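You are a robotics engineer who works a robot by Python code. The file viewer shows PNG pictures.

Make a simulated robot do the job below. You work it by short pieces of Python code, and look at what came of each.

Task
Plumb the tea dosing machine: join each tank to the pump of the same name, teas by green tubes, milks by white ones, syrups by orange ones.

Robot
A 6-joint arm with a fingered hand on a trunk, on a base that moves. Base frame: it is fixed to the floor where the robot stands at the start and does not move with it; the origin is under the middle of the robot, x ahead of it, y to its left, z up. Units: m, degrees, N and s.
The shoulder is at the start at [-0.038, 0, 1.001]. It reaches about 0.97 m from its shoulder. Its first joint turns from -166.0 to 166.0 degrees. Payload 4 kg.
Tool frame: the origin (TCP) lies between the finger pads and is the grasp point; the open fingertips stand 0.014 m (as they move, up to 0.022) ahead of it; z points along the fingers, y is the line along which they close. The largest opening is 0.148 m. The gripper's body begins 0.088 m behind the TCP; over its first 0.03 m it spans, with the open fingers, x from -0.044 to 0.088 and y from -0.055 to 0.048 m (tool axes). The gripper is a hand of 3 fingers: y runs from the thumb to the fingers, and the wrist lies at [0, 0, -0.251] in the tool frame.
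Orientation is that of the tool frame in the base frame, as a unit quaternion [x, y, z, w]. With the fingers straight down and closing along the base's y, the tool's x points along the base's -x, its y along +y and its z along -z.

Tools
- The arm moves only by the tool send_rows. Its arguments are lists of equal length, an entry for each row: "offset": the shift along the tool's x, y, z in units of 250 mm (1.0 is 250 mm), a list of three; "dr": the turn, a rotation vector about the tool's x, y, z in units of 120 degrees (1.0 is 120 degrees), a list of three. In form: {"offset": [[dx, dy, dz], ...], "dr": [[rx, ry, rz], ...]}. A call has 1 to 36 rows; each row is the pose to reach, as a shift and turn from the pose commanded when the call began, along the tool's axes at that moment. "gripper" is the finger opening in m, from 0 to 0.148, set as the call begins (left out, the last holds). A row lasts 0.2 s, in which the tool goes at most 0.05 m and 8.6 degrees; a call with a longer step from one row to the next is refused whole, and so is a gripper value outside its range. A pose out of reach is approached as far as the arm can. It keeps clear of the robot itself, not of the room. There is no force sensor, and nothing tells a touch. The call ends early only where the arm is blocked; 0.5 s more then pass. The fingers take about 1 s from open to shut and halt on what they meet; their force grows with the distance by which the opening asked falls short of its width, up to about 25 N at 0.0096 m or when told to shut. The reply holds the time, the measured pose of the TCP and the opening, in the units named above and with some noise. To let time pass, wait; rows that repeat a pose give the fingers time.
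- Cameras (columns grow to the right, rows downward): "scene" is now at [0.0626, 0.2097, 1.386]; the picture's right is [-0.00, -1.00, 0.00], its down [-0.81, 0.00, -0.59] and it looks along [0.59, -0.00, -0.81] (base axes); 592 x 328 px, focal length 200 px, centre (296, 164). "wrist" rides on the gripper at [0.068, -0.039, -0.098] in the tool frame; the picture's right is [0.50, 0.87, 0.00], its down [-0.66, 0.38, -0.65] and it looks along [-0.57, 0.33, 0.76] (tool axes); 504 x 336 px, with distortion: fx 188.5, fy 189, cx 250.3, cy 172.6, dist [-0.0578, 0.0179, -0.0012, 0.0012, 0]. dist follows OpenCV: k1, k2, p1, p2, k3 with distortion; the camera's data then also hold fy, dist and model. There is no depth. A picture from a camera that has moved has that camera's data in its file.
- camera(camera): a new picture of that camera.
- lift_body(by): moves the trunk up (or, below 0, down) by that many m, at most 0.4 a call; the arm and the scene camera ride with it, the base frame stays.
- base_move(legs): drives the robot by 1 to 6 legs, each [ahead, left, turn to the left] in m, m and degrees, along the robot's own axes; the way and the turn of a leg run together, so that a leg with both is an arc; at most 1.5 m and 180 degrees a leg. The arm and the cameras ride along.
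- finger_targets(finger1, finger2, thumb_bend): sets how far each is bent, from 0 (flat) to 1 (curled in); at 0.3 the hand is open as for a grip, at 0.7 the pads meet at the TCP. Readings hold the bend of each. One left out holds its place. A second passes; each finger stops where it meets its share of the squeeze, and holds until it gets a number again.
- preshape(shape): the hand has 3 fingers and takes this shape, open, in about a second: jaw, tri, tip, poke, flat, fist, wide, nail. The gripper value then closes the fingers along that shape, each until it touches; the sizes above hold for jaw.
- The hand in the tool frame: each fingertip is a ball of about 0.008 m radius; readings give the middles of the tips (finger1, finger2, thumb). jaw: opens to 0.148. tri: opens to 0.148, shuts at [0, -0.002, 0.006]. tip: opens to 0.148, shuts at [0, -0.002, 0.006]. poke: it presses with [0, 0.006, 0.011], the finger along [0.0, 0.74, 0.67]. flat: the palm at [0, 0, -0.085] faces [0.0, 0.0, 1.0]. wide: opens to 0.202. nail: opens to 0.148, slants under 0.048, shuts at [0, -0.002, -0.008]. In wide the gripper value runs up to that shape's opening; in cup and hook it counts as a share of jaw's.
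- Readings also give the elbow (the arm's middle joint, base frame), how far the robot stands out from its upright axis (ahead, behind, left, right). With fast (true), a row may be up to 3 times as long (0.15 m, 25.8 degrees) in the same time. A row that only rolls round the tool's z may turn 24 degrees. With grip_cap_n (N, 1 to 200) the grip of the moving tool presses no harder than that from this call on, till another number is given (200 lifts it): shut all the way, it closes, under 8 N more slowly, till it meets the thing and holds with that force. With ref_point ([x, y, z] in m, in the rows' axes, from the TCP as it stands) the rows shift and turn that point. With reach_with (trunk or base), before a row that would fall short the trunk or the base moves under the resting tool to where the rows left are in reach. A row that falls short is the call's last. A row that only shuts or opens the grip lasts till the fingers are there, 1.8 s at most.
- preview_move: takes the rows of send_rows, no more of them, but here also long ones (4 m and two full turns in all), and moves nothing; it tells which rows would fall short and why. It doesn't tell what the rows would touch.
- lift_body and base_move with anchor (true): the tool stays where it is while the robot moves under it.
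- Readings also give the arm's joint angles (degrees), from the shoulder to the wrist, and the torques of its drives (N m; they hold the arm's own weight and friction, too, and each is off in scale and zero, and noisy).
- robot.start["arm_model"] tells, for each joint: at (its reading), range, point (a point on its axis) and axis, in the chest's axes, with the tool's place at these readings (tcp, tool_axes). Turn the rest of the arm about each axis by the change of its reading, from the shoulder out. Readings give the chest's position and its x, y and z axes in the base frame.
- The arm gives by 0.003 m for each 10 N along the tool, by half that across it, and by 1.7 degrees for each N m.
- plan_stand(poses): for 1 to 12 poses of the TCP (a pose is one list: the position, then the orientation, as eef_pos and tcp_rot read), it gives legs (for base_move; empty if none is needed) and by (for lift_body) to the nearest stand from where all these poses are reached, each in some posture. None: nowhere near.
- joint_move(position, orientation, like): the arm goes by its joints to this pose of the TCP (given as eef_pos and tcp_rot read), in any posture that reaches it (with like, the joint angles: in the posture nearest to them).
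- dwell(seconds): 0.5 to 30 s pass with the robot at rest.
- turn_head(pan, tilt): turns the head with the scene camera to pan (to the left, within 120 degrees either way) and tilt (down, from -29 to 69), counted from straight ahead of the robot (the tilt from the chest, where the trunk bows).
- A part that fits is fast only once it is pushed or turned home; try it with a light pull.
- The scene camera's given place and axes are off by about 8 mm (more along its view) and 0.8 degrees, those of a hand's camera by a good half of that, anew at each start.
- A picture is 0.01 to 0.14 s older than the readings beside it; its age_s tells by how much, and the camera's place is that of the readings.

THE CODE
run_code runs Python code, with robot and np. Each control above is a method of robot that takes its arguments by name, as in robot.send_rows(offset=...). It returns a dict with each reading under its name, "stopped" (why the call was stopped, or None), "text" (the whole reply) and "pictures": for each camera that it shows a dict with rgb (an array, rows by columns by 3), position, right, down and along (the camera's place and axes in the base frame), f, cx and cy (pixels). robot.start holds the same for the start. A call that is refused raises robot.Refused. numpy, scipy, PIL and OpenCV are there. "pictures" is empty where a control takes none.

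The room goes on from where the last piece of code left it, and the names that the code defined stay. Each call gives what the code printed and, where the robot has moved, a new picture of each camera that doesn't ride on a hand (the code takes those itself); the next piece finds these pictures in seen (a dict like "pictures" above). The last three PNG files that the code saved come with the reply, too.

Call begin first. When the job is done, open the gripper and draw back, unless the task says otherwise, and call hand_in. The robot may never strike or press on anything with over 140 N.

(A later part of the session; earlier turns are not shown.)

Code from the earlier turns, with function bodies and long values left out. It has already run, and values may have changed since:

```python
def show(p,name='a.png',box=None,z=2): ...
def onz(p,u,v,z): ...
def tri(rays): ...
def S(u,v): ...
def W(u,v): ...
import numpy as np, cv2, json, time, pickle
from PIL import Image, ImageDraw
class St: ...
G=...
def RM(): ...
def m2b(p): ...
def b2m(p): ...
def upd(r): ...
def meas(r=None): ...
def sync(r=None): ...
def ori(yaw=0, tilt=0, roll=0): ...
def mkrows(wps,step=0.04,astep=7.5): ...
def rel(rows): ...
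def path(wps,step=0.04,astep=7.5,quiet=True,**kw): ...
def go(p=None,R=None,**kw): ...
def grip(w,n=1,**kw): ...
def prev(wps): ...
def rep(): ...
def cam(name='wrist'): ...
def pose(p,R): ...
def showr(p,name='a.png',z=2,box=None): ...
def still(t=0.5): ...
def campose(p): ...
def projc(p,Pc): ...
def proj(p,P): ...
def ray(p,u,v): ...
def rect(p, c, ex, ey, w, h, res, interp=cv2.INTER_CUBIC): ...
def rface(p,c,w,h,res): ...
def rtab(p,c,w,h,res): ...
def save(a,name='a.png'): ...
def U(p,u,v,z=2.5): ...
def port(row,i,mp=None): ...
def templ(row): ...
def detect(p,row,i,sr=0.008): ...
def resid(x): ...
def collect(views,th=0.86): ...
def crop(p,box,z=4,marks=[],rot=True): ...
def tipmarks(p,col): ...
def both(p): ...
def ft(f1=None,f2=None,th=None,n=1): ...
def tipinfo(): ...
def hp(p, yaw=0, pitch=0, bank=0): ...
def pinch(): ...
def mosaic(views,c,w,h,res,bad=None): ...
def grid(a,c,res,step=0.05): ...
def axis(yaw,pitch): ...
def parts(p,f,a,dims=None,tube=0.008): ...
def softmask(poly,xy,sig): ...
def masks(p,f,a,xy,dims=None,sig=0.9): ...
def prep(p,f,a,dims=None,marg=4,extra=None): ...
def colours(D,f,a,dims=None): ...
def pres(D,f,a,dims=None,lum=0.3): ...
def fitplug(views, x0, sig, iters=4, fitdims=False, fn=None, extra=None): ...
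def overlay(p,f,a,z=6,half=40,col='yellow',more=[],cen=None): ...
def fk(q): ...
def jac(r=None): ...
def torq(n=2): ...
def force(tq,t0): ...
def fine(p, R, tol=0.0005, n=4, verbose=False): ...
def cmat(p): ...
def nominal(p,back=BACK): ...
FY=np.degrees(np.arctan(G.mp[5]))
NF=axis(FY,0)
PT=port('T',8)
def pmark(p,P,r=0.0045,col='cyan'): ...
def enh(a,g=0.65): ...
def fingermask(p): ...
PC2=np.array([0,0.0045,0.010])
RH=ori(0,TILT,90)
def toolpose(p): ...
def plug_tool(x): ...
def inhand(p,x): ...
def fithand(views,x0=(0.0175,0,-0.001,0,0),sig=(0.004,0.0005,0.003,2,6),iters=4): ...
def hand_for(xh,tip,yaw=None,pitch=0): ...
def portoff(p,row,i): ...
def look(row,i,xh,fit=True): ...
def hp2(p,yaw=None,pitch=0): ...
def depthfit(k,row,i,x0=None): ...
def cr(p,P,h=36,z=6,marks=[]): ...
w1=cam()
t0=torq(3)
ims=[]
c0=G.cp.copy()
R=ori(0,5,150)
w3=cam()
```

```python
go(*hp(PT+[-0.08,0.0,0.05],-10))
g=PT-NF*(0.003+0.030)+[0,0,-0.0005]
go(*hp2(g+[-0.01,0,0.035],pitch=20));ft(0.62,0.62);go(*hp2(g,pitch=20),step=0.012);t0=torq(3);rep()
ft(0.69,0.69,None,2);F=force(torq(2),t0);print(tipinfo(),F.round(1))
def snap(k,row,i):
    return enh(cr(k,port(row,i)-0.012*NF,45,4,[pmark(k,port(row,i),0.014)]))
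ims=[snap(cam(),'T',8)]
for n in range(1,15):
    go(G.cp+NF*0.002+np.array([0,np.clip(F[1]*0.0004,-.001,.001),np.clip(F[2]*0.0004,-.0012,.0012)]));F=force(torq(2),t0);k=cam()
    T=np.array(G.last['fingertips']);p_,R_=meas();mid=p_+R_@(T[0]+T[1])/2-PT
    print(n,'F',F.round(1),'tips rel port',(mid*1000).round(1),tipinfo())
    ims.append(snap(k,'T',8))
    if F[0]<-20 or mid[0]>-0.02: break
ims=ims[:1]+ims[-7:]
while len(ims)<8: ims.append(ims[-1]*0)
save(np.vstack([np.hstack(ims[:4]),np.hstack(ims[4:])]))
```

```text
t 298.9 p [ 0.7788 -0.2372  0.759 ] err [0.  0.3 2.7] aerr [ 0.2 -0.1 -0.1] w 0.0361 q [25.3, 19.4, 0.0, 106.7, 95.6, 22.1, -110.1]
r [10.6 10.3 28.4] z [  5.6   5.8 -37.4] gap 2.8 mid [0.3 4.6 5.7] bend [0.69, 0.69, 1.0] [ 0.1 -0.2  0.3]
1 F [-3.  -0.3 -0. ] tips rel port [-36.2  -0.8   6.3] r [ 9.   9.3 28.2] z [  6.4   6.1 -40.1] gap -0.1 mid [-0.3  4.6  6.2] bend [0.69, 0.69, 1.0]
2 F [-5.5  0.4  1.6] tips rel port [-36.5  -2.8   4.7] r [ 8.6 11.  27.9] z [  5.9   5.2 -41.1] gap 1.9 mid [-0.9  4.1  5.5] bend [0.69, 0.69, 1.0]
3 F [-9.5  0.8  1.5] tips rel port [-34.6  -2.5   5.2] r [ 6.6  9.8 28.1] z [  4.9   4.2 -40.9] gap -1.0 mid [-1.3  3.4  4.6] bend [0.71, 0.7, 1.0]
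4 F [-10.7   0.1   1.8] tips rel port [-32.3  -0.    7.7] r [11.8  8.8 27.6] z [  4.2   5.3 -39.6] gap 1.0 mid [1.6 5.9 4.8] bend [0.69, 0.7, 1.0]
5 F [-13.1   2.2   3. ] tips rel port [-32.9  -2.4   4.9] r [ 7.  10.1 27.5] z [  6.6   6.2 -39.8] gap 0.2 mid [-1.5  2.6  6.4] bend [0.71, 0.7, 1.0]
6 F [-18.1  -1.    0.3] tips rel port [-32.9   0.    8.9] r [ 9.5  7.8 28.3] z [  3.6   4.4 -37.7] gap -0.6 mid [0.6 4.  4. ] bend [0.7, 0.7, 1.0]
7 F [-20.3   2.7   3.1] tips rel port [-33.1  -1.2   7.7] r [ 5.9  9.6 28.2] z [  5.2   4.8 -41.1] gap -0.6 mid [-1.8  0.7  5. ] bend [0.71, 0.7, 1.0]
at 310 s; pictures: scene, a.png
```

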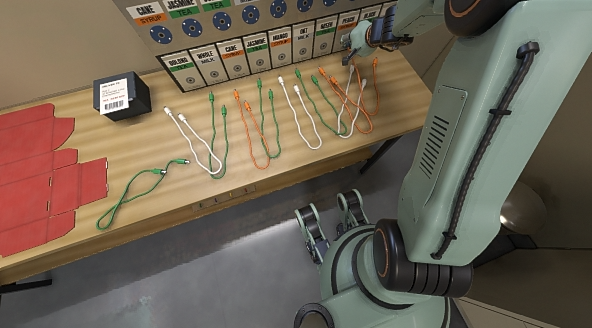

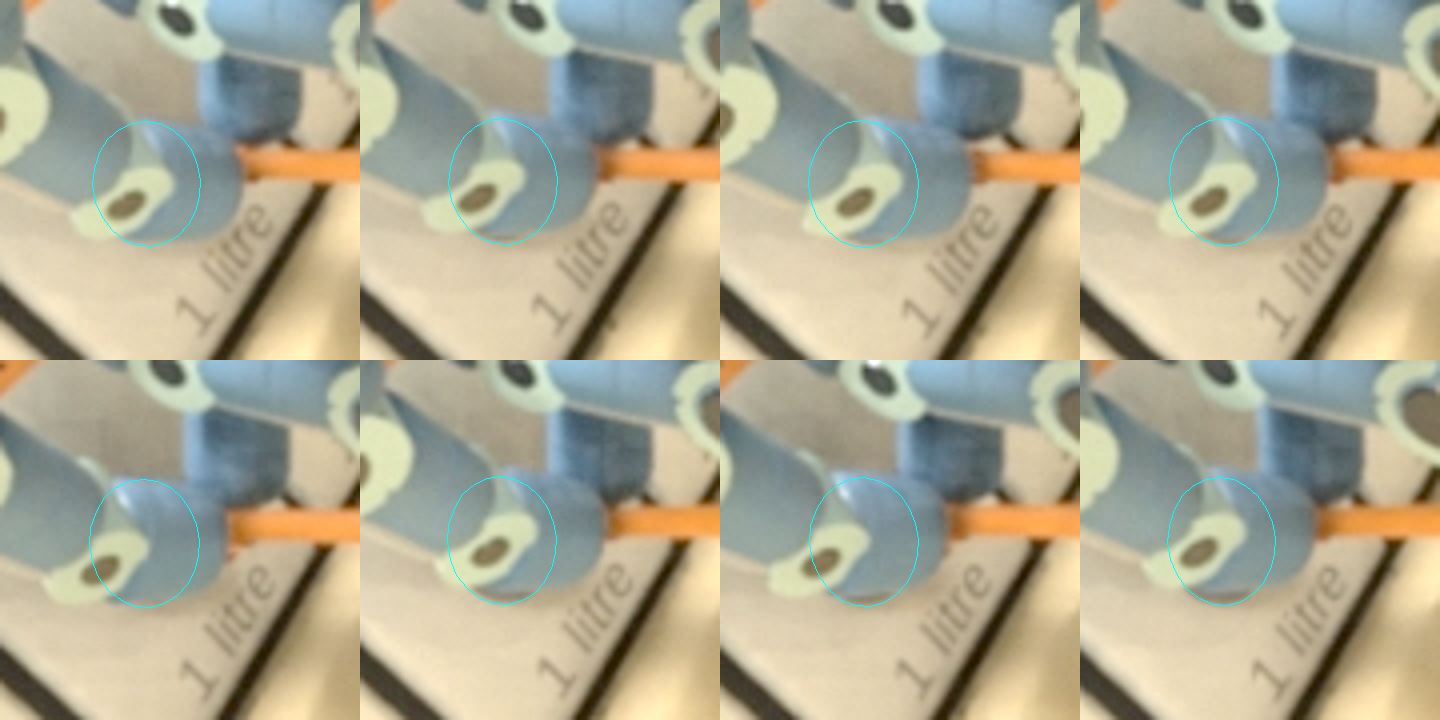

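```python
go(G.cp-NF*0.014);print(force(torq(2),t0).round(1))
ft(0.6,0.6,1.0,2);print(tipinfo())
go(G.cp+np.array([-0.015,0,0.03]),step=0.012)
go(*hp(PT+[-0.08,0.0,0.05],-10))
R=ori(0,5,150)
go(PT+[-0.085,0.03,0.05],R);still();w4=cam()
save(np.hstack([enh(cr(p,PT-0.008*NF,24,10,[pmark(p,PT,0.014)])) for p in (w1,w3,w4)]))
for w in (w1,w3,w4):
    G.usefm=True;xs=fitplug([w],np.r_[PT-0.002*NF,FY,0],[.004,.0005,.0005,2,2],4);print(((xs[:3]-PT)*1000).round(1),xs[3:].round(1),portoff(w,'T',8))
```

```text
[-0.7  0.   0.4]
r [25.7 26.5 28.7] z [  6.    5.7 -38.1] gap 29.6 mid [-0.8 12.7  5.9] bend [0.6, 0.6, 1.0]
[-2.5 -1.1 -0.6] [6.4 5.6] []
[-1.4 -0.5 -0.9] [4.7 6.8] []
[-0.2 -0.6 -0.2] [ 1.5 -3.1] []
at 318 s; pictures: scene, a.png
```

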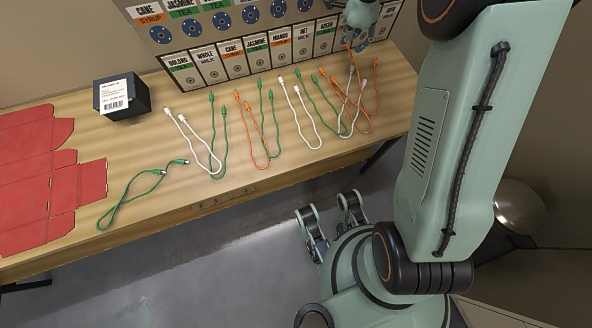

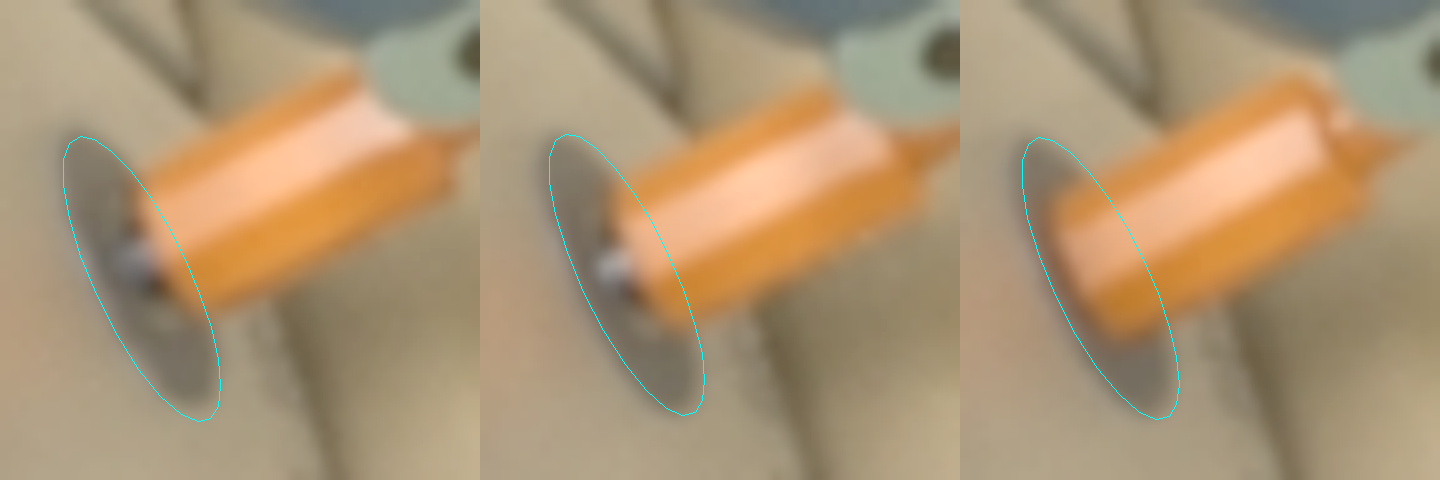

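```python
def survey(Ys,X=0.66,z=0.86,c=None,w=None,res=0.0006,name='a.png',X2=None):
    vs=[]
    for Y in Ys:
        go((X,Y,z),ori(0,5,30));still();vs.append(cam())
    if X2:
        for Y in Ys[::-1]:
            go((X2,Y,z),ori(0,5,30));still();vs.append(cam())
    c=c or (0.66 if not X2 else 0.63,float(np.mean(Ys)),0.713);w=w or (max(Ys)-min(Ys)+0.35)
    save(grid(mosaic(vs,c,w,0.36 if not X2 else 0.44,res),c,res),name);G.sv=vs
    return vs
go(G.cp+[-0.04,0,0.05])
sv=survey([-0.15,-0.33],X=0.67,X2=0.53)
```

```text
at 329 s; pictures: scene, a.png
```

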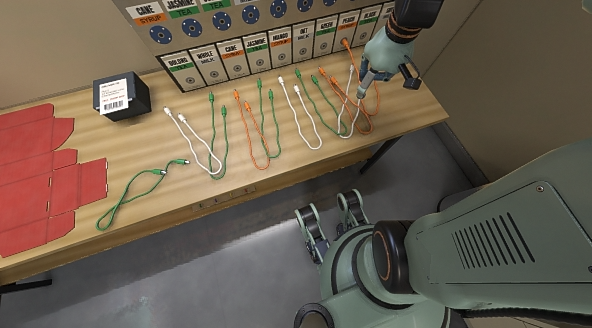

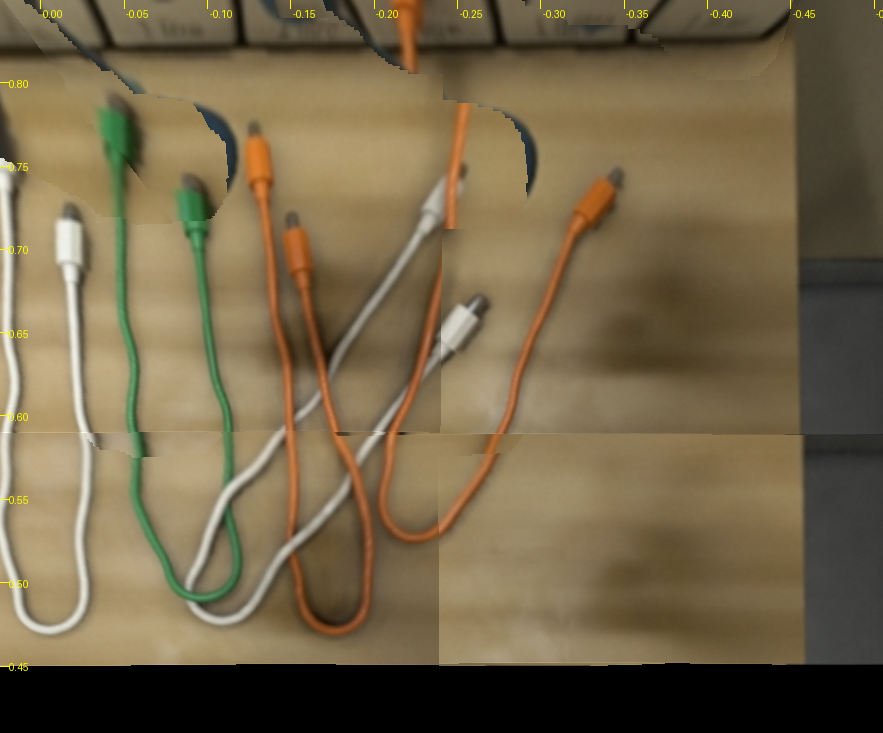

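```python
lib4=r'''
BACK=0.0165;ZA=0.713;ZG=0.7150
def circ(P,r,n=24): return np.array([P+r*np.array([np.cos(t),np.sin(t),0]) for t in np.linspace(0,6.283,n)])
def topview(p,x,half=0.06,res=0.0002,gap=0.024,back=None):
    back=BACK if back is None else back
    a=axis(x[3],0);n=np.array([-a[1],a[0],0]);c=x[:3]-0.015*a
    im=Image.fromarray(enh(rtab(p,c,2*half,2*half,res)));d=ImageDraw.Draw(im);N=im.width//2
    def px(P): return [(N-(q[1]-c[1])/res,N-(q[0]-c[0])/res) for q in P]
    f=x[:3]
    d.line(px([f+n*.0075,f-n*.0075,f-n*.0075-a*.0235,f+n*.0075-a*.0235,f+n*.0075]),fill='yellow')
    d.line(px([f,f+a*.0125]),fill='yellow')
    for s in (1,-1): d.line(px(circ(f-a*(back-0.003)+s*n*(gap/2+0.008),0.008)),fill='cyan')
    return np.array(im)
def locate(x,views,it=3):
    return fitplug(views,x,[.006,.006,.0003,10,0.3],it)
def hover(x,dz=0.045,two=True):
    x=np.array(x,float);a=axis(x[3],0);n=np.array([-a[1],a[0],0]);g=x[:3]-BACK*a
    hi=max(pinch()[2],ZA+dz+0.03)
    vs=[]
    go(*hp((pinch()[0],pinch()[1],hi),x[3]));
    q=g+0.012*a-0.028*n;q[2]=ZA+dz
    q[0]=min(q[0],0.785)
    go(*hp((q[0],q[1],hi),x[3]));go(*hp(q,x[3]));still();vs.append(cam())
    if two:
        q=g+0.004*a-0.008*n;q[2]=ZA+dz
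        go(*hp(q,x[3]));still();vs.append(cam())
    return vs
'''
exec(lib4);open('lib4.py','w').write(lib4)
x=np.array([0.662,-0.258,ZA,-43,0])
x=locate(x,[sv[1]]);print(x.round(4))
ft(0.625,0.625)
go(*hp((0.58,-0.22,0.83),-20))
hv=hover(x,0.05)
x=locate(x,hv);print(x.round(4),G.fit['cost'])
save(np.hstack([topview(p,x,gap=0.022) for p in (sv[1],hv[0])]))
save(np.hstack([enh(overlay(p,x[:3],axis(*x[3:]),5,60)) for p in hv]),'b.png')
```

```text
[  0.6627  -0.2571   0.7128 -39.3914   0.2917]
[  0.6628  -0.2575   0.7127 -37.3706  -0.3333] 1.020263256706815
at 337 s; pictures: scene, a.png, b.png
```

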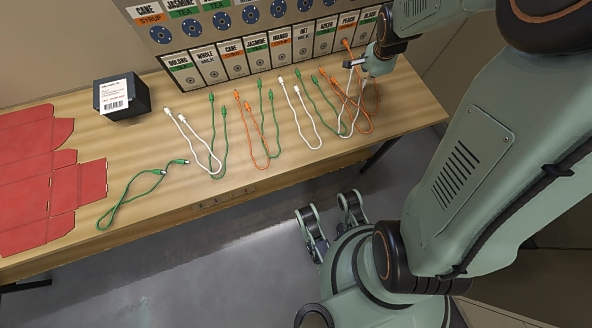

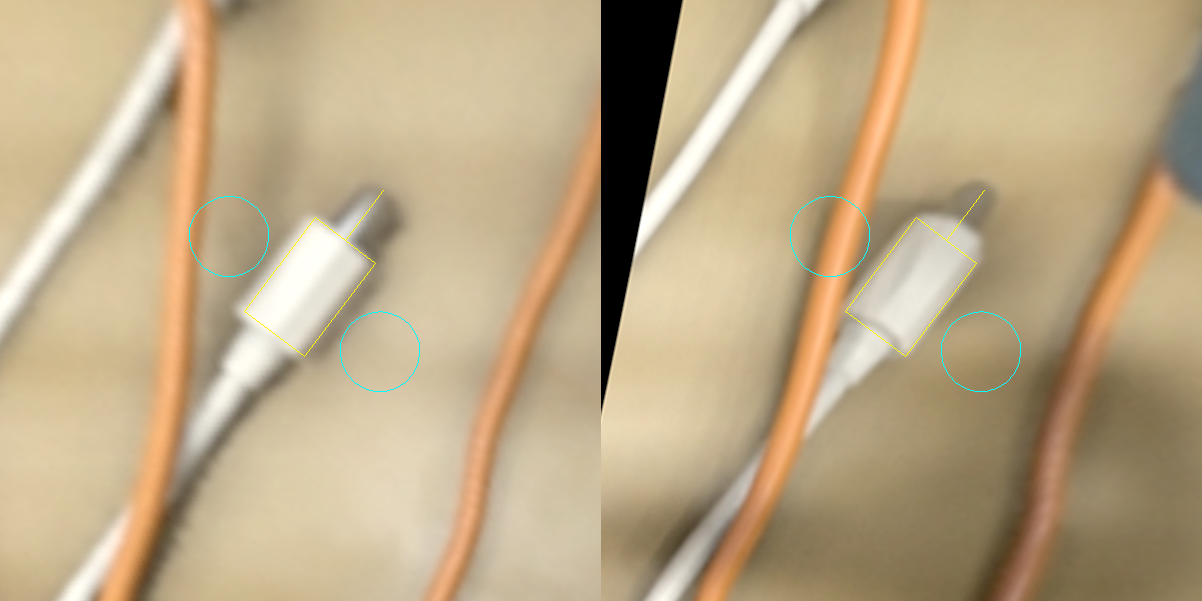

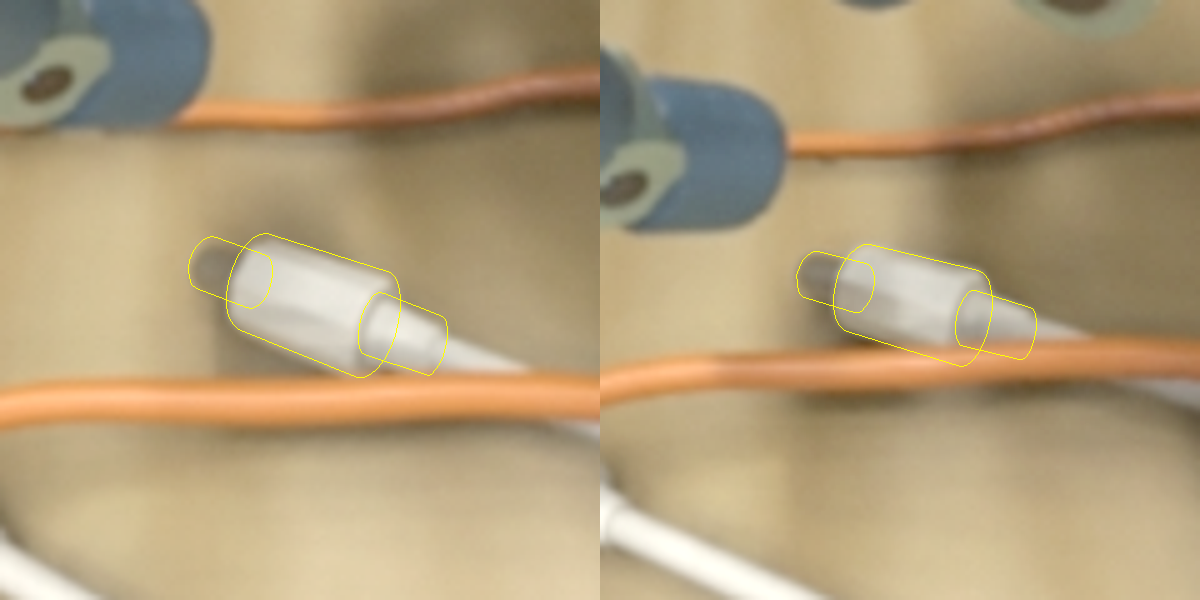

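```python
lib5=r'''
def gapmm():
    T=np.array(G.last['fingertips']);return np.linalg.norm(T[1]-T[0])*1000-16
def openf(b=0.62):
    for i in range(3):
        ft(b,b,1.0 if i else None)
        T=np.array(G.last['fingertips']);r=np.hypot(T[:2,0],T[:2,1]);want=0.008+(0.7-b)*0.185
        if abs(r-want).max()<0.003 and T[2,1]>0.025: return
    print('open?',tipinfo())
def pick(x,side=0.0,lift=0.025,zg=None,back=None):
    a=axis(x[3],0);n=np.array([-a[1],a[0],0]);g=x[:3]-(BACK if back is None else back)*a;g[2]=ZG+(x[2]-ZA if abs(x[2]-ZA)>0.0015 else 0) if zg is None else zg
    go(*hp(g+side*n+[0,0,0.022],x[3]),step=0.02);t0=torq(2)
    go(*hp(g+side*n+[0,0,0.004],x[3]),step=0.01);F=force(torq(1),t0)
    if np.linalg.norm(F)>4: print('touch early',F);raise RuntimeError('touch')
    go(*hp(g,x[3]));F=force(torq(2),t0);print('down',((pinch()-g)*1000).round(1),F.round(1))
    k1=cam()
    ft(0.70,0.70,None,2);print('shut',tipinfo(),force(torq(1),t0).round(1))
    go(*hp(g+[0,0,0.008],x[3]),step=0.004);go(*hp(g+[0,0,lift],x[3]),step=0.01);still();print('up',tipinfo(),force(torq(1),t0).round(1))
    k=cam();xh=fithand([k],x0=(0.0185,0,-0.004,0,0));print(' hand',(xh[:3]*1000).round(1),xh[3:].round(1),round(G.fit['cost'],2))
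    save(np.hstack([enh(crop(k1,(205,100,315,200),4.5)),enh(crop(k,(205,100,315,200),4.5)),enh(overlay(k,*inhand(k,xh),5,45))]))
    return xh
'''
exec(lib5);open('lib5.py','w').write(lib5)
xh=pick(x,side=-0.002,lift=0.02)
```

```text
down [-1.5  1.   2.6] [ 0.7  0.6 -0.1]
shut r [14.3 13.3 28.3] z [  9.2   8.2 -38.5] gap 9.5 mid [0.4 5.2 8.7] bend [0.65, 0.66, 1.0] [ 1.1 -1.2  5.8]
up r [14.1 13.3 28.6] z [  9.2   8.5 -39.3] gap 10.1 mid [0.4 4.2 8.8] bend [0.66, 0.66, 1.0] [-0.5  0.7  0.8]
 hand [18.  -0.4 -4.8] [2.3 0.4] 0.68
at 344 s; pictures: scene, a.png
```

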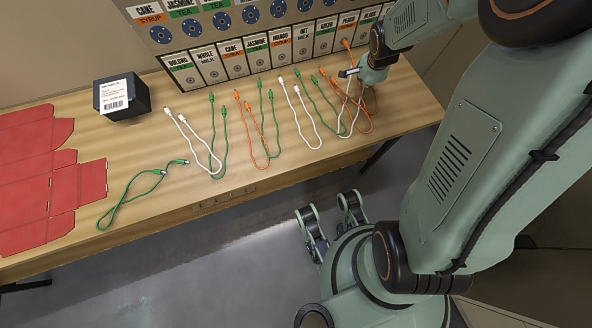

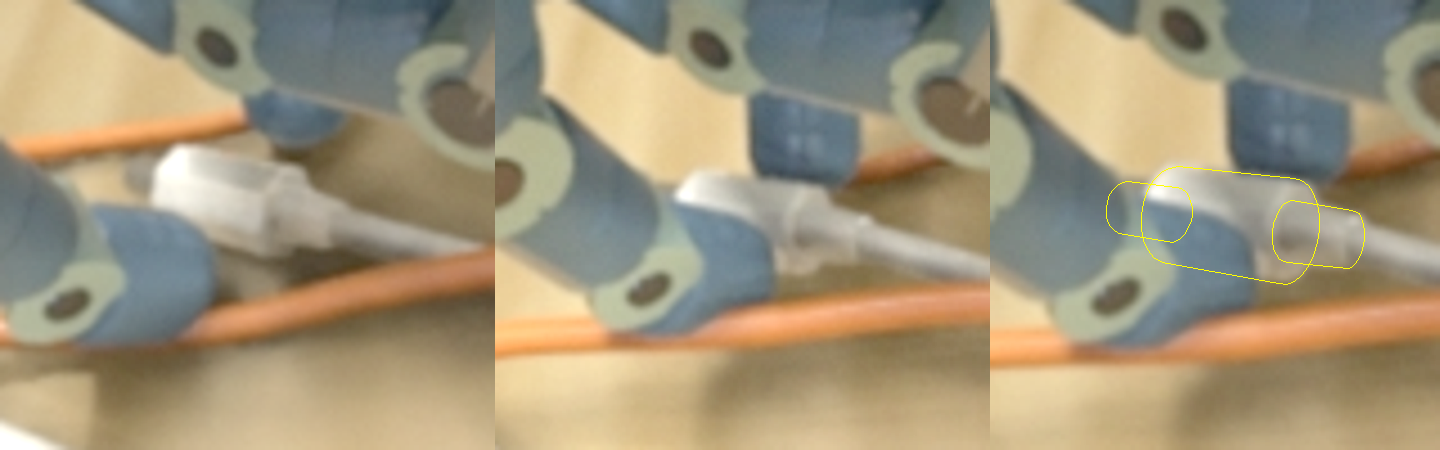

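```python
lib6=r'''
if not hasattr(G,'log'): G.log=[]
def upd(r):
    if 'eef_pos' in r:
        G.last=r;G.log.append((r['joint angles'],r['chest axes'],r['joint torques'],r['time_s']))
    return r
def snap(k,row,i,marks=[]):
    return enh(cr(k,port(row,i)-0.012*NF,45,4,[pmark(k,port(row,i),0.014 if row=='T' else 0.0235)]+marks))
def align(row,i,xh,d0=0.02):
    P=port(row,i)
    go(*hand_for(xh,P-d0*NF),step=0.015);still()
    k,xh,e=look(row,i,xh)
    go(*hand_for(xh,P-0.006*NF),step=0.01);still()
    for it in range(3):
        k,xh,e=look(row,i,xh)
        if np.hypot(e[1],e[2])<0.0007: break
        go(G.cp-0.85*np.array([0,e[1],e[2]]));still()
    else: k,xh,e=look(row,i,xh)
    G.ims=[enh(overlay(k,*inhand(k,xh),4,45))]
    return xh,e
def insert(row,i,xh,e,fmax=5.8,over=0.0145):
    P=port(row,i);t0=torq(3);G.t0=t0;G.c0=G.cp.copy();d=e[0];out=[]
    while True:
        st=0.003 if d<-0.003 else 0.0015
        d+=st;go(G.cp+NF*st);F=force(torq(1),t0);out.append('%.1f:%s'%(d*1000,np.round(F,1).tolist()))
        if F[0]<-fmax or d>over or (d<0.0045 and F[0]<-3.5): break
        if d>0.004 and np.hypot(F[1],F[2])>0.8: go(G.cp+np.r_[0,np.clip(F[1:]*0.0004,-.0008,.0008)])
    print(' '.join(out))
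    k,xh2,e2=look(row,i,xh);print(tipinfo())
    G.ims+=[enh(overlay(k,*inhand(k,xh2),4,45)),snap(k,row,i)];save(np.hstack(G.ims))
    return xh2,e2
def release(row,i):
    F=force(torq(1),G.t0);b=float(np.clip(-F[0]*0.0009,0,0.006))
    go(G.cp-NF*b)
    ft(0.645,0.645);go(G.cp-NF*0.005);openf(0.62)
def home(row,i,gap=0.004,fmax=17,pitch=20,dz=-0.0005):
    P=port(row,i);g=P-NF*(gap+0.030)+[0,0,dz]
    go(*hp2(g+[0,0,0.002],pitch=pitch),step=0.006);go(*hp2(g,pitch=pitch));t0=torq(3);G.t0=t0
    k=cam();ims=[snap(k,row,i)]
    ft(0.69,0.69,None,2);F=force(torq(2),t0);out=[]
    for n in range(1,16):
        go(G.cp+NF*0.002+np.array([0,np.clip(F[1]*0.0003,-.0008,.0008),np.clip(F[2]*0.0004,-.0012,.0012)]));F=force(torq(1),t0)
        T=np.array(G.last['fingertips']);p_,R_=meas();mid=p_+R_@(T[0]+T[1])/2-P
        out.append('%s@%s'%(np.round(F,1).tolist(),np.round(mid*1000,1).tolist()))
        if F[0]<-fmax or mid[0]>-0.022: break
    print('\n'.join(out));ims.append(snap(cam(),row,i))
    go(G.cp-NF*0.014);openf(0.61)
    go(G.cp+np.array([-0.008,0,0.03]),step=0.012)
    return ims
def check(row,i,ims=[]):
    P=port(row,i)
    go(*hp(P+[-0.035,0.012,0.055],-25));still();v=cam()
    xs=fitplug([v],np.r_[P-0.001*NF,FY,0],[.004,.0005,.0005,2,2],3);print('check',row,i,((xs[:3]-P)*1000).round(1),xs[3:].round(1))
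    save(np.hstack(list(ims)+[enh(cr(v,P-0.008*NF,25,7.2,[pmark(v,P,0.014 if row=='T' else 0.0235)]))]),'b.png')
    return v
'''
exec(lib6);open('lib6.py','w').write(lib6)
path([hp((0.68,-0.29,0.745),-35),hp((0.72,-0.36,0.755),-15),hp((0.745,-0.39,0.757),0)],step=0.02)
xh,e=align('T',10,xh)
xh2,e2=insert('T',10,xh,e)
```

```text
hand [20.3 -0.2 -6.3] [-1.1 10.2] ports [(9, [0.2, -0.4])] tip-port [-19.4  -1.7   6.6] axis yaw,pitch [-2.4 10.1]
 hand [19.4 -0.4 -6.9] [-1.2 10.6] ports [(9, [0.7, 0.2])] tip-port [-8.  -0.2  2.9] axis yaw,pitch [0.8 0.3]
 hand [19.6 -0.4 -6.9] [-1.4 10.3] ports [(9, [-0.5, -0.5])] tip-port [-8.3 -0.4 -0.3] axis yaw,pitch [0.6 0.1]
-5.3:[-0.1, -0.2, 0.0] -2.3:[0.2, -0.2, -0.1] -0.8:[0.1, 0.1, -0.0] 0.7:[-0.0, 0.1, 0.1] 2.2:[0.6, -0.2, -0.0] 3.7:[0.0, -0.2, -0.3] 5.2:[0.3, -0.2, -0.5] 6.7:[0.6, -0.4, -0.1] 8.2:[0.3, -0.1, -0.2] 9.7:[0.2, -0.4, -0.0] 11.2:[0.3, -0.1, -0.6] 12.7:[-1.1, -0.2, -0.4] 14.2:[-2.4, -0.2, 0.3] 15.7:[0.1, -0.4, -0.2]
 hand [ 24.2   0.3 -10.1] [ 0. 13.] ports [(9, [0.2, 0.8])] tip-port [19.6  2.  -2.6] axis yaw,pitch [2.  3.1]
r [ 7.4  6.4 24.8] z [  6.7   6.4 -43.2] gap -3.3 mid [0.4 2.8 6.6] bend [0.7, 0.7, 1.0]
at 361 s; pictures: scene, a.png
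```

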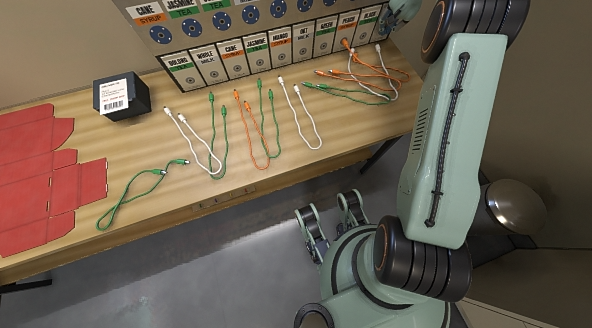

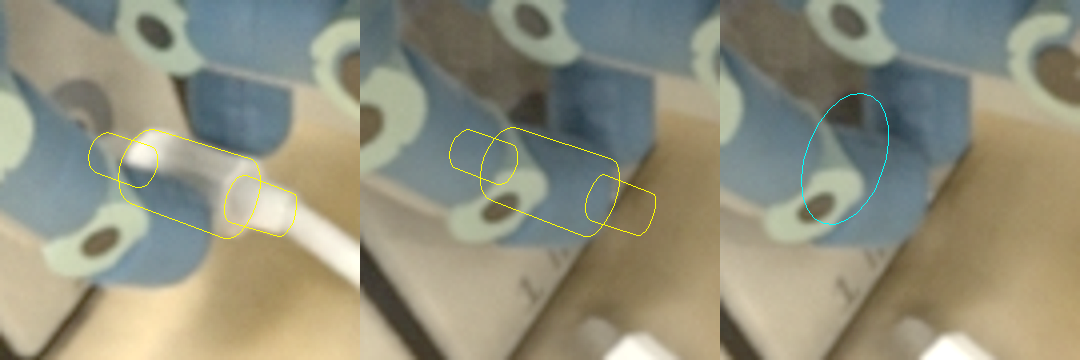

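```python
go(G.cp+[-0.04,0,0.03],step=0.015);openf(0.62)
go(G.cp+[-0.05,0.02,0.06])
sv=survey([-0.36,-0.18],X=0.68,X2=0.56)
```

```text
at 372 s; pictures: scene, a.png
```

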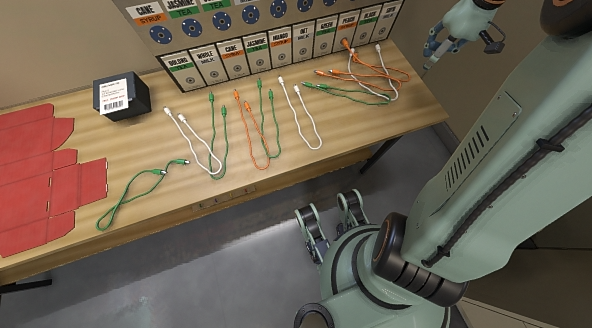

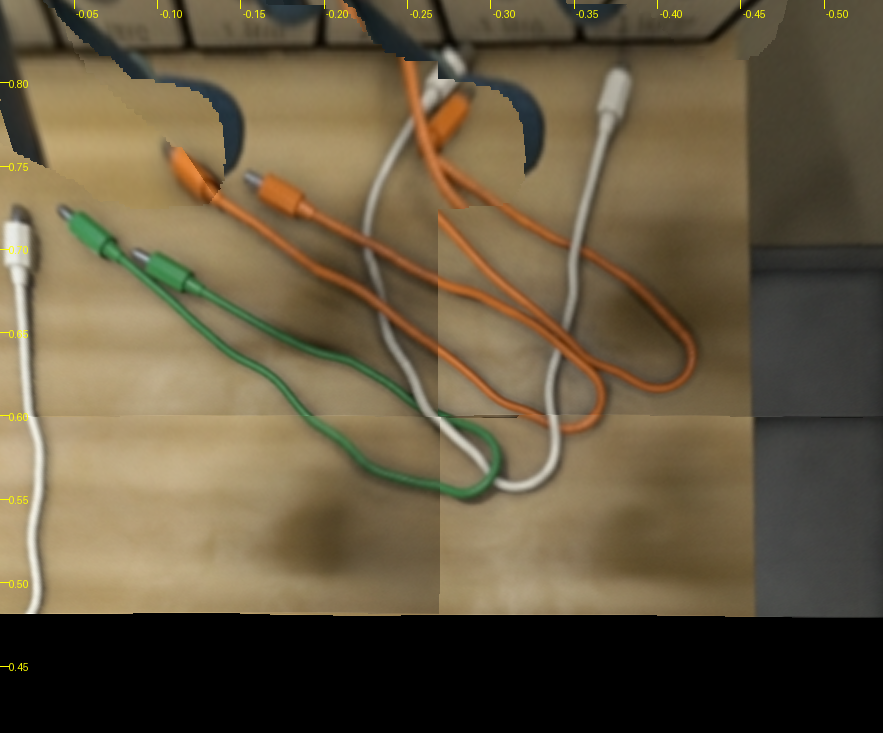

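```python
go(*hp((0.66,-0.05,0.82)))
x=np.array([0.716,-0.017,ZA,2,0])
hv=hover(x,0.045);x=locate(x,hv);print(x.round(4));xw2=x.copy()
def state(tag,t0=None):
    still();k=cam();xh=fithand([k],x0=(0.0185,0,-0.002,0,0),iters=3);T=np.array(G.last['fingertips']);mid=RH@((T[0]+T[1])/2-PC2)
    print(tag,'plug',(xh[:3]*1000).round(1),xh[3:].round(1),'tips',(mid*1000).round(1),'rel z %.1f'%((xh[2]-mid[2])*1000),'gap %.1f'%gapmm(),force(torq(1),t0).round(1) if t0 is not None else '')
    G.ims.append(enh(crop(k,(215,105,305,195),4)));return xh
G.ims=[]
a=axis(x[3],0);g=x[:3]-BACK*a;g[2]=0.7140
go(*hp(g+[0,0,0.02],x[3]));t0=torq(2);go(*hp(g,x[3]),step=0.008);state('open',t0)
ft(0.655,0.655,None,2);state('.655',t0)
ft(0.67,0.67,None,2);state('.67',t0)
go(*hp(g+[0,0,0.012],x[3]),step=0.004);state('up .67',t0)
ft(0.68,0.68,None,2);state('up .68',t0)
ft(0.70,0.70,None,2);state('up .70',t0)
go(*hp(g+[0,0,-0.002],x[3]),step=0.004);state('pressed .70',t0)
ft(0.675,0.675,None,2);state('relaxed .675',t0)
go(*hp(g+[0,0,0.012],x[3]),step=0.004);state('up',t0)
while len(G.ims)%3: G.ims.append(G.ims[0]*0)
save(np.vstack([np.hstack(G.ims[i:i+3]) for i in range(0,len(G.ims),3)]))
```

```text
[ 0.7158 -0.0182  0.7108  0.6923 -0.0763]
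open plug [20.6 -1.2 -0.2] [-0.2 -2.2] tips [4.9 0.1 6. ] rel z -6.2 gap 22.7 [ 0.7 -0.3 -1.1]
.655 plug [20.3 -1.4 -0.2] [-0.2 -2.2] tips [2.5 0.3 5.4] rel z -5.7 gap 15.0 [ 0.2  0.4 -0.5]
.67 plug [17.8 -1.4 -1.5] [ 0.4 -1.7] tips [-1.4  0.5  4.4] rel z -5.9 gap 9.5 [ 0.6 -0.1 -0.4]
up .67 plug [17.1 -1.2 -1.6] [ 0.9 -1.2] tips [-1.4  0.5  4.4] rel z -6.0 gap 9.5 [-0.2  0.3  0. ]
up .68 plug [18.5 -1.3 -2.7] [1.  1.4] tips [ 1.1 -1.1  2.9] rel z -5.6 gap 8.7 [-0.   0.  -0.1]
up .70 plug [25.4  0.  -5.4] [0.2 0.6] tips [-3.6  1.6  3.8] rel z -9.2 gap -2.4 [0.1 0.2 0.8]
STOP None err [-1.8  0.8 14.3] 1.2
Traceback (most recent call last):
  File "code46", line 17, in <module>
    go(*hp(g+[0,0,-0.002],x[3]),step=0.004);state('pressed .70',t0)
    ~~^^^^^^^^^^^^^^^^^^^^^^^^^^^^^^^^^^^^^
RuntimeError: move stopped: time_s: 393.6
eef_pos: [0.6674, 0.1642, 0.7281]
tcp_rot: [0.585, 0.779, 0.182, 0.135]
width: 0.0377
shape: fingers
bend: [0.69, 0.69, 1.0]
fingertips: [[0.0092, 0.0052, 0.0066], [-0.0085, 0.0022, 0.0062], [-0.0003, 0.0277, -0.0414]]
joint angles: [-3.5, 9.7, 0.0, 118.8, -10.0, 11.7, 12.0]
joint torques: [-0.39, -1.63, -0.24, 4.42, 0.22, 2.18, 0.04]
elbow: [0.3383, 0.05, 1.2037]
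joints allow a turn about the tool's z of: [160.0, -190.0]
trunk travel left (down, up): [-0.03, 0.287]
robot x, y, heading: [0.1766, 0.0007, 15.7]
stands out: [0.54, 0.312, 0.346, 0.26]
chest position: [0.1321, -0.0136, 0.8813]
chest axes: [[0.9347, 0.2626, -0.2397], [-0.2705, 0.9627, 0.0001], [0.2308, 0.0648, 0.9709]]
head pan, tilt: [-19.9, 68.7]
at 394 s; pictures: scene
```

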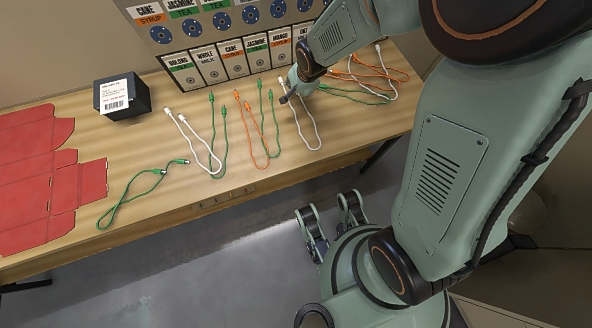

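```python
print(force(torq(1),t0).round(1))
go(G.cp+[0,0,0.035],step=0.02);rep()
while len(G.ims)%3: G.ims.append(G.ims[0]*0)
save(np.vstack([np.hstack(G.ims[i:i+3]) for i in range(0,len(G.ims),3)]))
openf(0.62)
showr(cam(),'b.png',2)
print([ (l[3]) for l in G.log[-3:]], G.last['robot x, y, heading'])
```

```text
[-0.2  0.7 27. ]
t 394.5 p [ 0.6881 -0.0194  0.7508] err [-0.8 -0.9  2. ] aerr [-0.1  0.1  0.2] w 0.038 q [-3.5, 7.2, 0.0, 117.1, -6.7, 16.9, 8.7]
[393.6, 394.5, 395.6] [0.1766, 0.0007, 15.7]
at 396 s; pictures: scene, a.png, b.png
```

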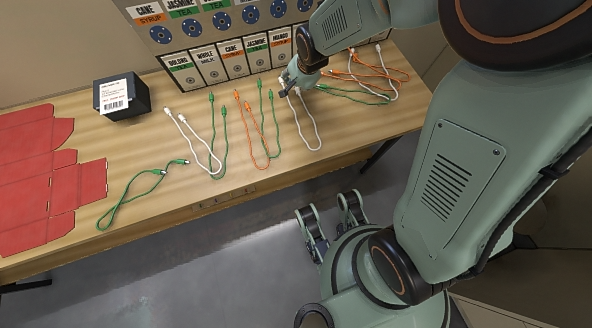

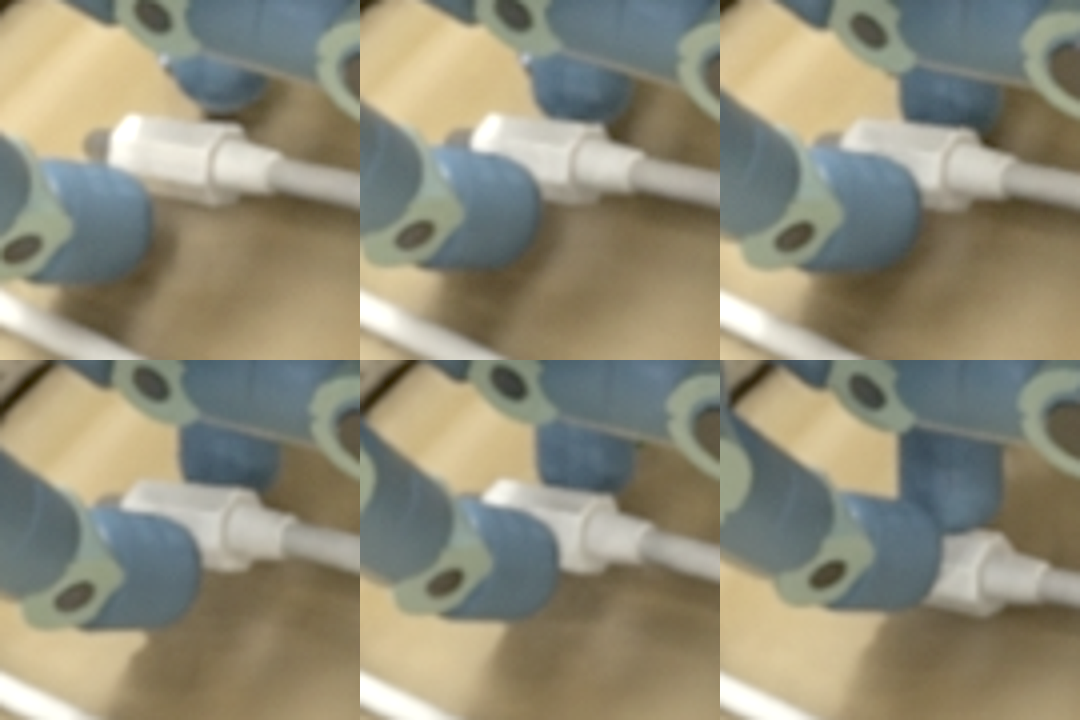

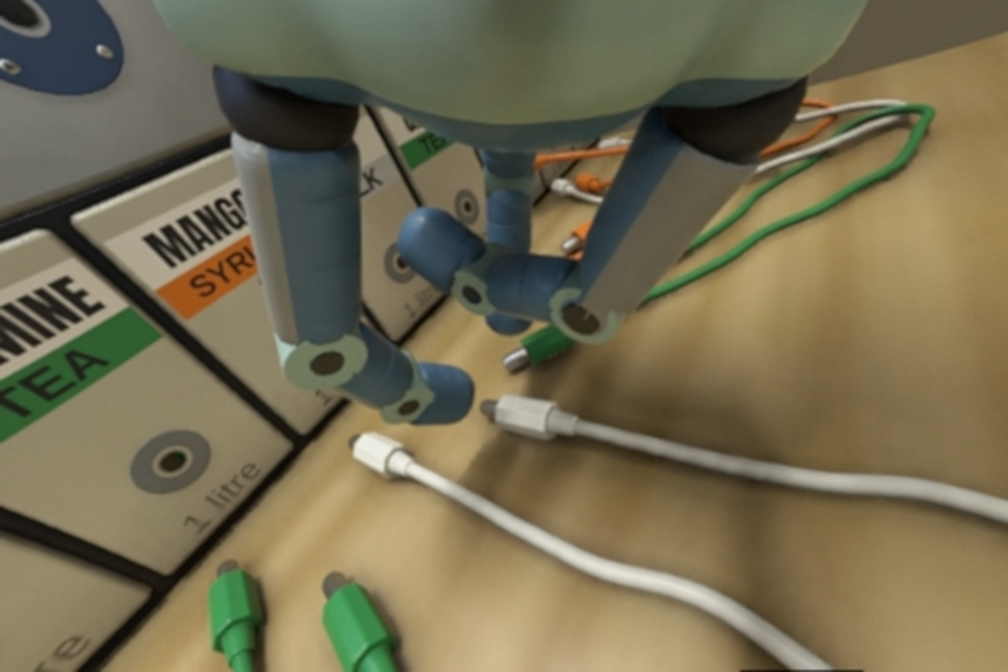

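```python
x=xw2.copy();x[2]=0.710
hv=hover(x,0.04);x=fitplug(hv,x,[.006,.006,.003,10,0.3],4);print(x.round(4),G.fit['sd'].round(2))
a=axis(x[3],0);g=x[:3]-BACK*a;g[2]=0.716
go(*hp(g+[0,0,0.015],x[3]));go(*hp(g,x[3]),step=0.008);t0=torq(3);G.ims=[]
for i in range(12):
    g[2]-=0.0012;go(*hp(g,x[3]));F=force(torq(2),t0)
    print(round(g[2],4),pinch().round(4),F.round(1),np.round(np.array(G.last['joint torques'])-t0,2))
    if F[2]>3: break
state('touch',t0)
showr(G.shots[-1],'a.png',2)
```

```text
[ 0.707  -0.0158  0.7165  1.7606 -0.7977] [0.2  0.16 0.33 0.23 0.28]
0.7148 [ 0.6896 -0.0152  0.7155] [-0.   0.2 -0. ] [ 0.21 -0.12 -0.15  0.08  0.03 -0.01 -0.03]
0.7136 [ 0.6898 -0.0162  0.7145] [-0.1  0.4  0.3] [ 0.4   0.25  0.29 -0.01  0.01  0.03 -0.02]
0.7124 [ 0.6893 -0.016   0.7144] [-0.5  0.2  0.6] [ 0.23 -0.   -0.15  0.09  0.02 -0.02 -0.04]
0.7112 [ 0.6891 -0.0161  0.7143] [ 0.8 -0.   1.2] [-0.16  0.84 -0.4   1.07 -0.02  0.31  0.01]
0.71 [ 0.6889 -0.0159  0.7136] [-0.6  0.6  4.6] [ 0.24  2.55  0.15  2.31 -0.04  0.43  0.02]
touch plug [17.6 -1.9  1.9] [-14.5  -2.8] tips [4.2 1.6 6.6] rel z -4.7 gap 21.4 [ 0.8 -0.8  5.9]
at 408 s; pictures: scene, a.png
```

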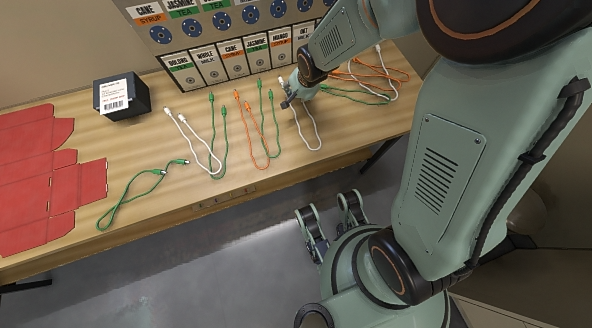

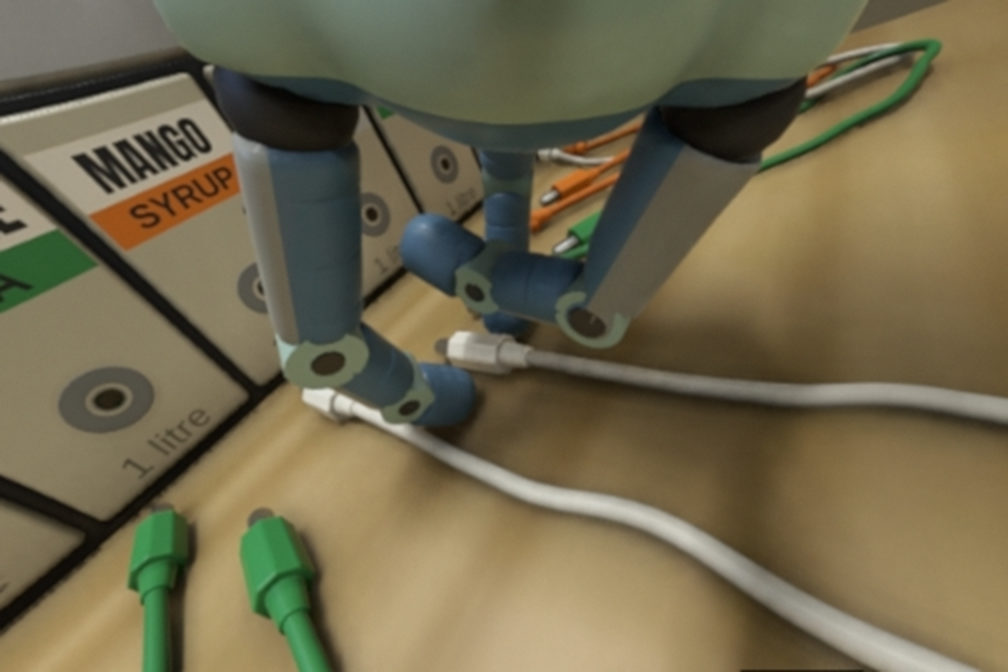

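```python
G.ims=[]
ft(0.65,0.65,None,1);state('.65',t0)
ft(0.675,0.675,None,2);state('.675',t0)
c=G.cp.copy()
go(c+[0,0,0.016],step=0.004);state('up .675',t0)
still(5);state('wait',t0)
go(c+[0,0,0.003],step=0.003);F=force(torq(1),t0);print(F)
go(c+[0,0,-0.001],step=0.002);state('down',t0)
ft(0.70,0.70,None,2);state('.70',t0)
save(np.vstack([np.hstack(G.ims[i:i+3]) for i in range(0,len(G.ims),3)]))
```

```text
.65 plug [19.  -1.4  1.2] [-14.5  -3. ] tips [ 5.4 -0.8  5.6] rel z -4.4 gap 18.7 [ 1.2 -0.1  8.1]
.675 plug [21.3 -0.3 -0.8] [-7.9  2.6] tips [4.1 0.  4.9] rel z -5.7 gap 10.1 [ 2.9  0.8 13.2]
up .675 plug [30.   0.1 -5.3] [-0.7 -3.2] tips [-3.9  2.2  3. ] rel z -8.4 gap 4.0 [ 0.1  0.3 -0.3]
wait plug [30.4  0.1 -5.2] [-1.7 -4.3] tips [-3.9  2.2  3. ] rel z -8.2 gap 4.0 [-0.5  0.2  0.8]
[-0.37846434 -0.48248143 13.43906356]
down plug [22.6 -0.4 -6.4] [-1.6  3.8] tips [-3.9  1.2  1.9] rel z -8.2 gap 7.7 [ 2.1  2.7 21.5]
.70 plug [19.9 -1.5 -3.7] [-2.6 -2.5] tips [ 4.3 -1.   0.6] rel z -4.3 gap 13.5 [ 0.2  5.2 24.4]
at 425 s; pictures: scene, a.png
```

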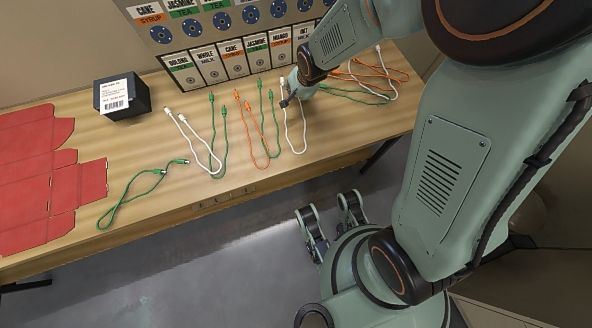

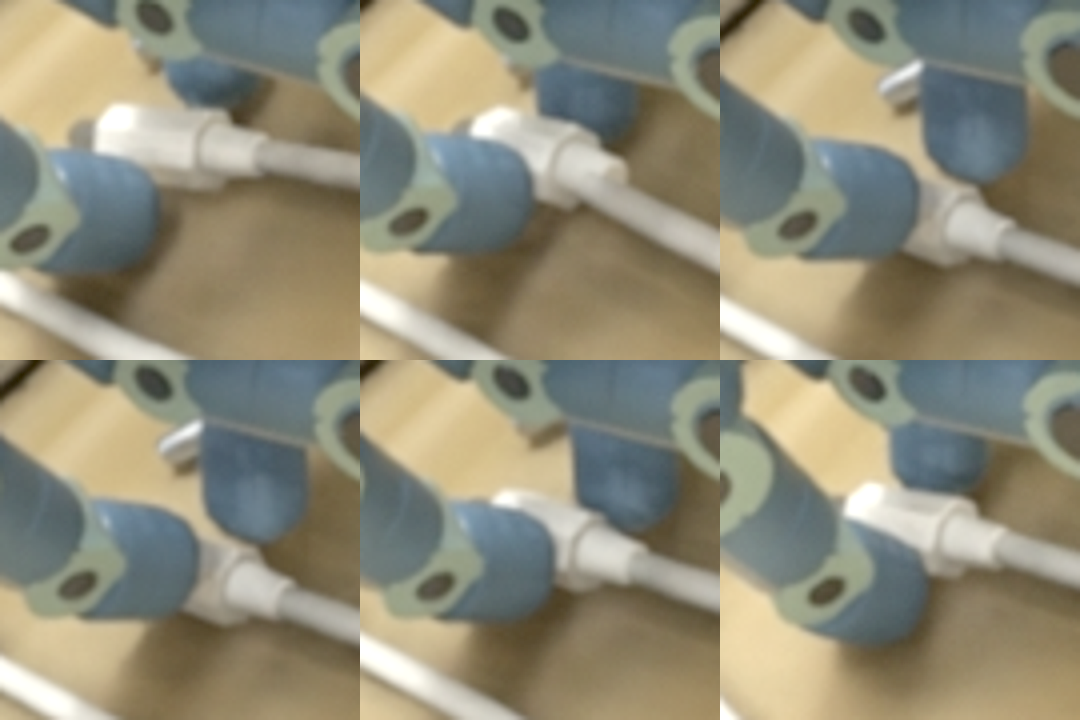

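```python
go(G.cp+[0,0,0.004]);ft(0.62,0.62);go(G.cp+[0,0,0.04],step=0.015);openf(0.6)
go((0.60,-0.1,0.90),ori(0,15,60))
def tips(): return str((np.array(G.last['fingertips'])*1000).round(1).tolist())+str(G.last['bend'])
ims=[]
def shot(): ims.append(enh(crop(cam(),(150,70,350,250),2)))
ft(0.45,0.45,None,2);ft(None,None,0.5,2)
upd(robot.preshape(shape='nail'));grip(0.04,2);print('nail',tips());shot()
ft(0.64,0.64,None,2);print('nail->targets',tips());shot()
upd(robot.preshape(shape='jaw'));grip(0.08,2)
ft(None,0.75,None,1);ft(None,1.0,None,3);print('f2 curled',tips())
for b in (0.58,0.62,0.65): ft(b,None,b,2);print(b,tips())
shot()
ft(0.5,None,0.5,2)
for c in (0.9,0.8):
    ft(None,c,None,2);ft(0.62,None,0.62,2);print('f2',c,tips());shot();ft(0.5,None,0.5,2)
ims.append(ims[0]*0)
save(np.vstack([np.hstack(ims[:3]),np.hstack(ims[3:6])]))
```

```text
nail [[22.9, 12.8, -9.2], [-23.3, 13.7, -8.6], [0.1, -27.6, -7.9]][0.65, 0.64, 0.52]
nail->targets [[17.6, 10.3, 5.7], [-16.5, 9.5, 6.1], [0.1, -27.6, -7.9]][0.64, 0.64, 0.46]
f2 curled [[41.9, 24.0, 6.3], [16.9, -11.3, -44.4], [0.0, -48.5, 6.2]][0.48, 1.0, 0.34]
0.58 [[28.1, 15.6, 6.3], [16.9, -11.3, -44.4], [-0.2, -23.2, -2.7]][0.57, 1.0, 0.58]
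0.62 [[19.7, 11.3, 6.1], [16.9, -11.3, -44.4], [0.1, -15.4, -0.7]][0.62, 1.0, 0.63]
0.65 [[14.9, 9.5, 6.0], [16.9, -11.3, -44.4], [-0.9, -10.0, -1.0]][0.65, 1.0, 0.66]
f2 0.9 [[19.3, 12.2, 5.6], [15.2, -8.5, -26.3], [0.2, -15.1, -2.5]][0.62, 0.9, 0.63]
f2 0.8 [[20.3, 11.9, 5.8], [6.9, -4.6, -8.4], [0.0, -21.8, 6.7]][0.62, 0.8, 0.63]
at 467 s; pictures: scene, a.png
```

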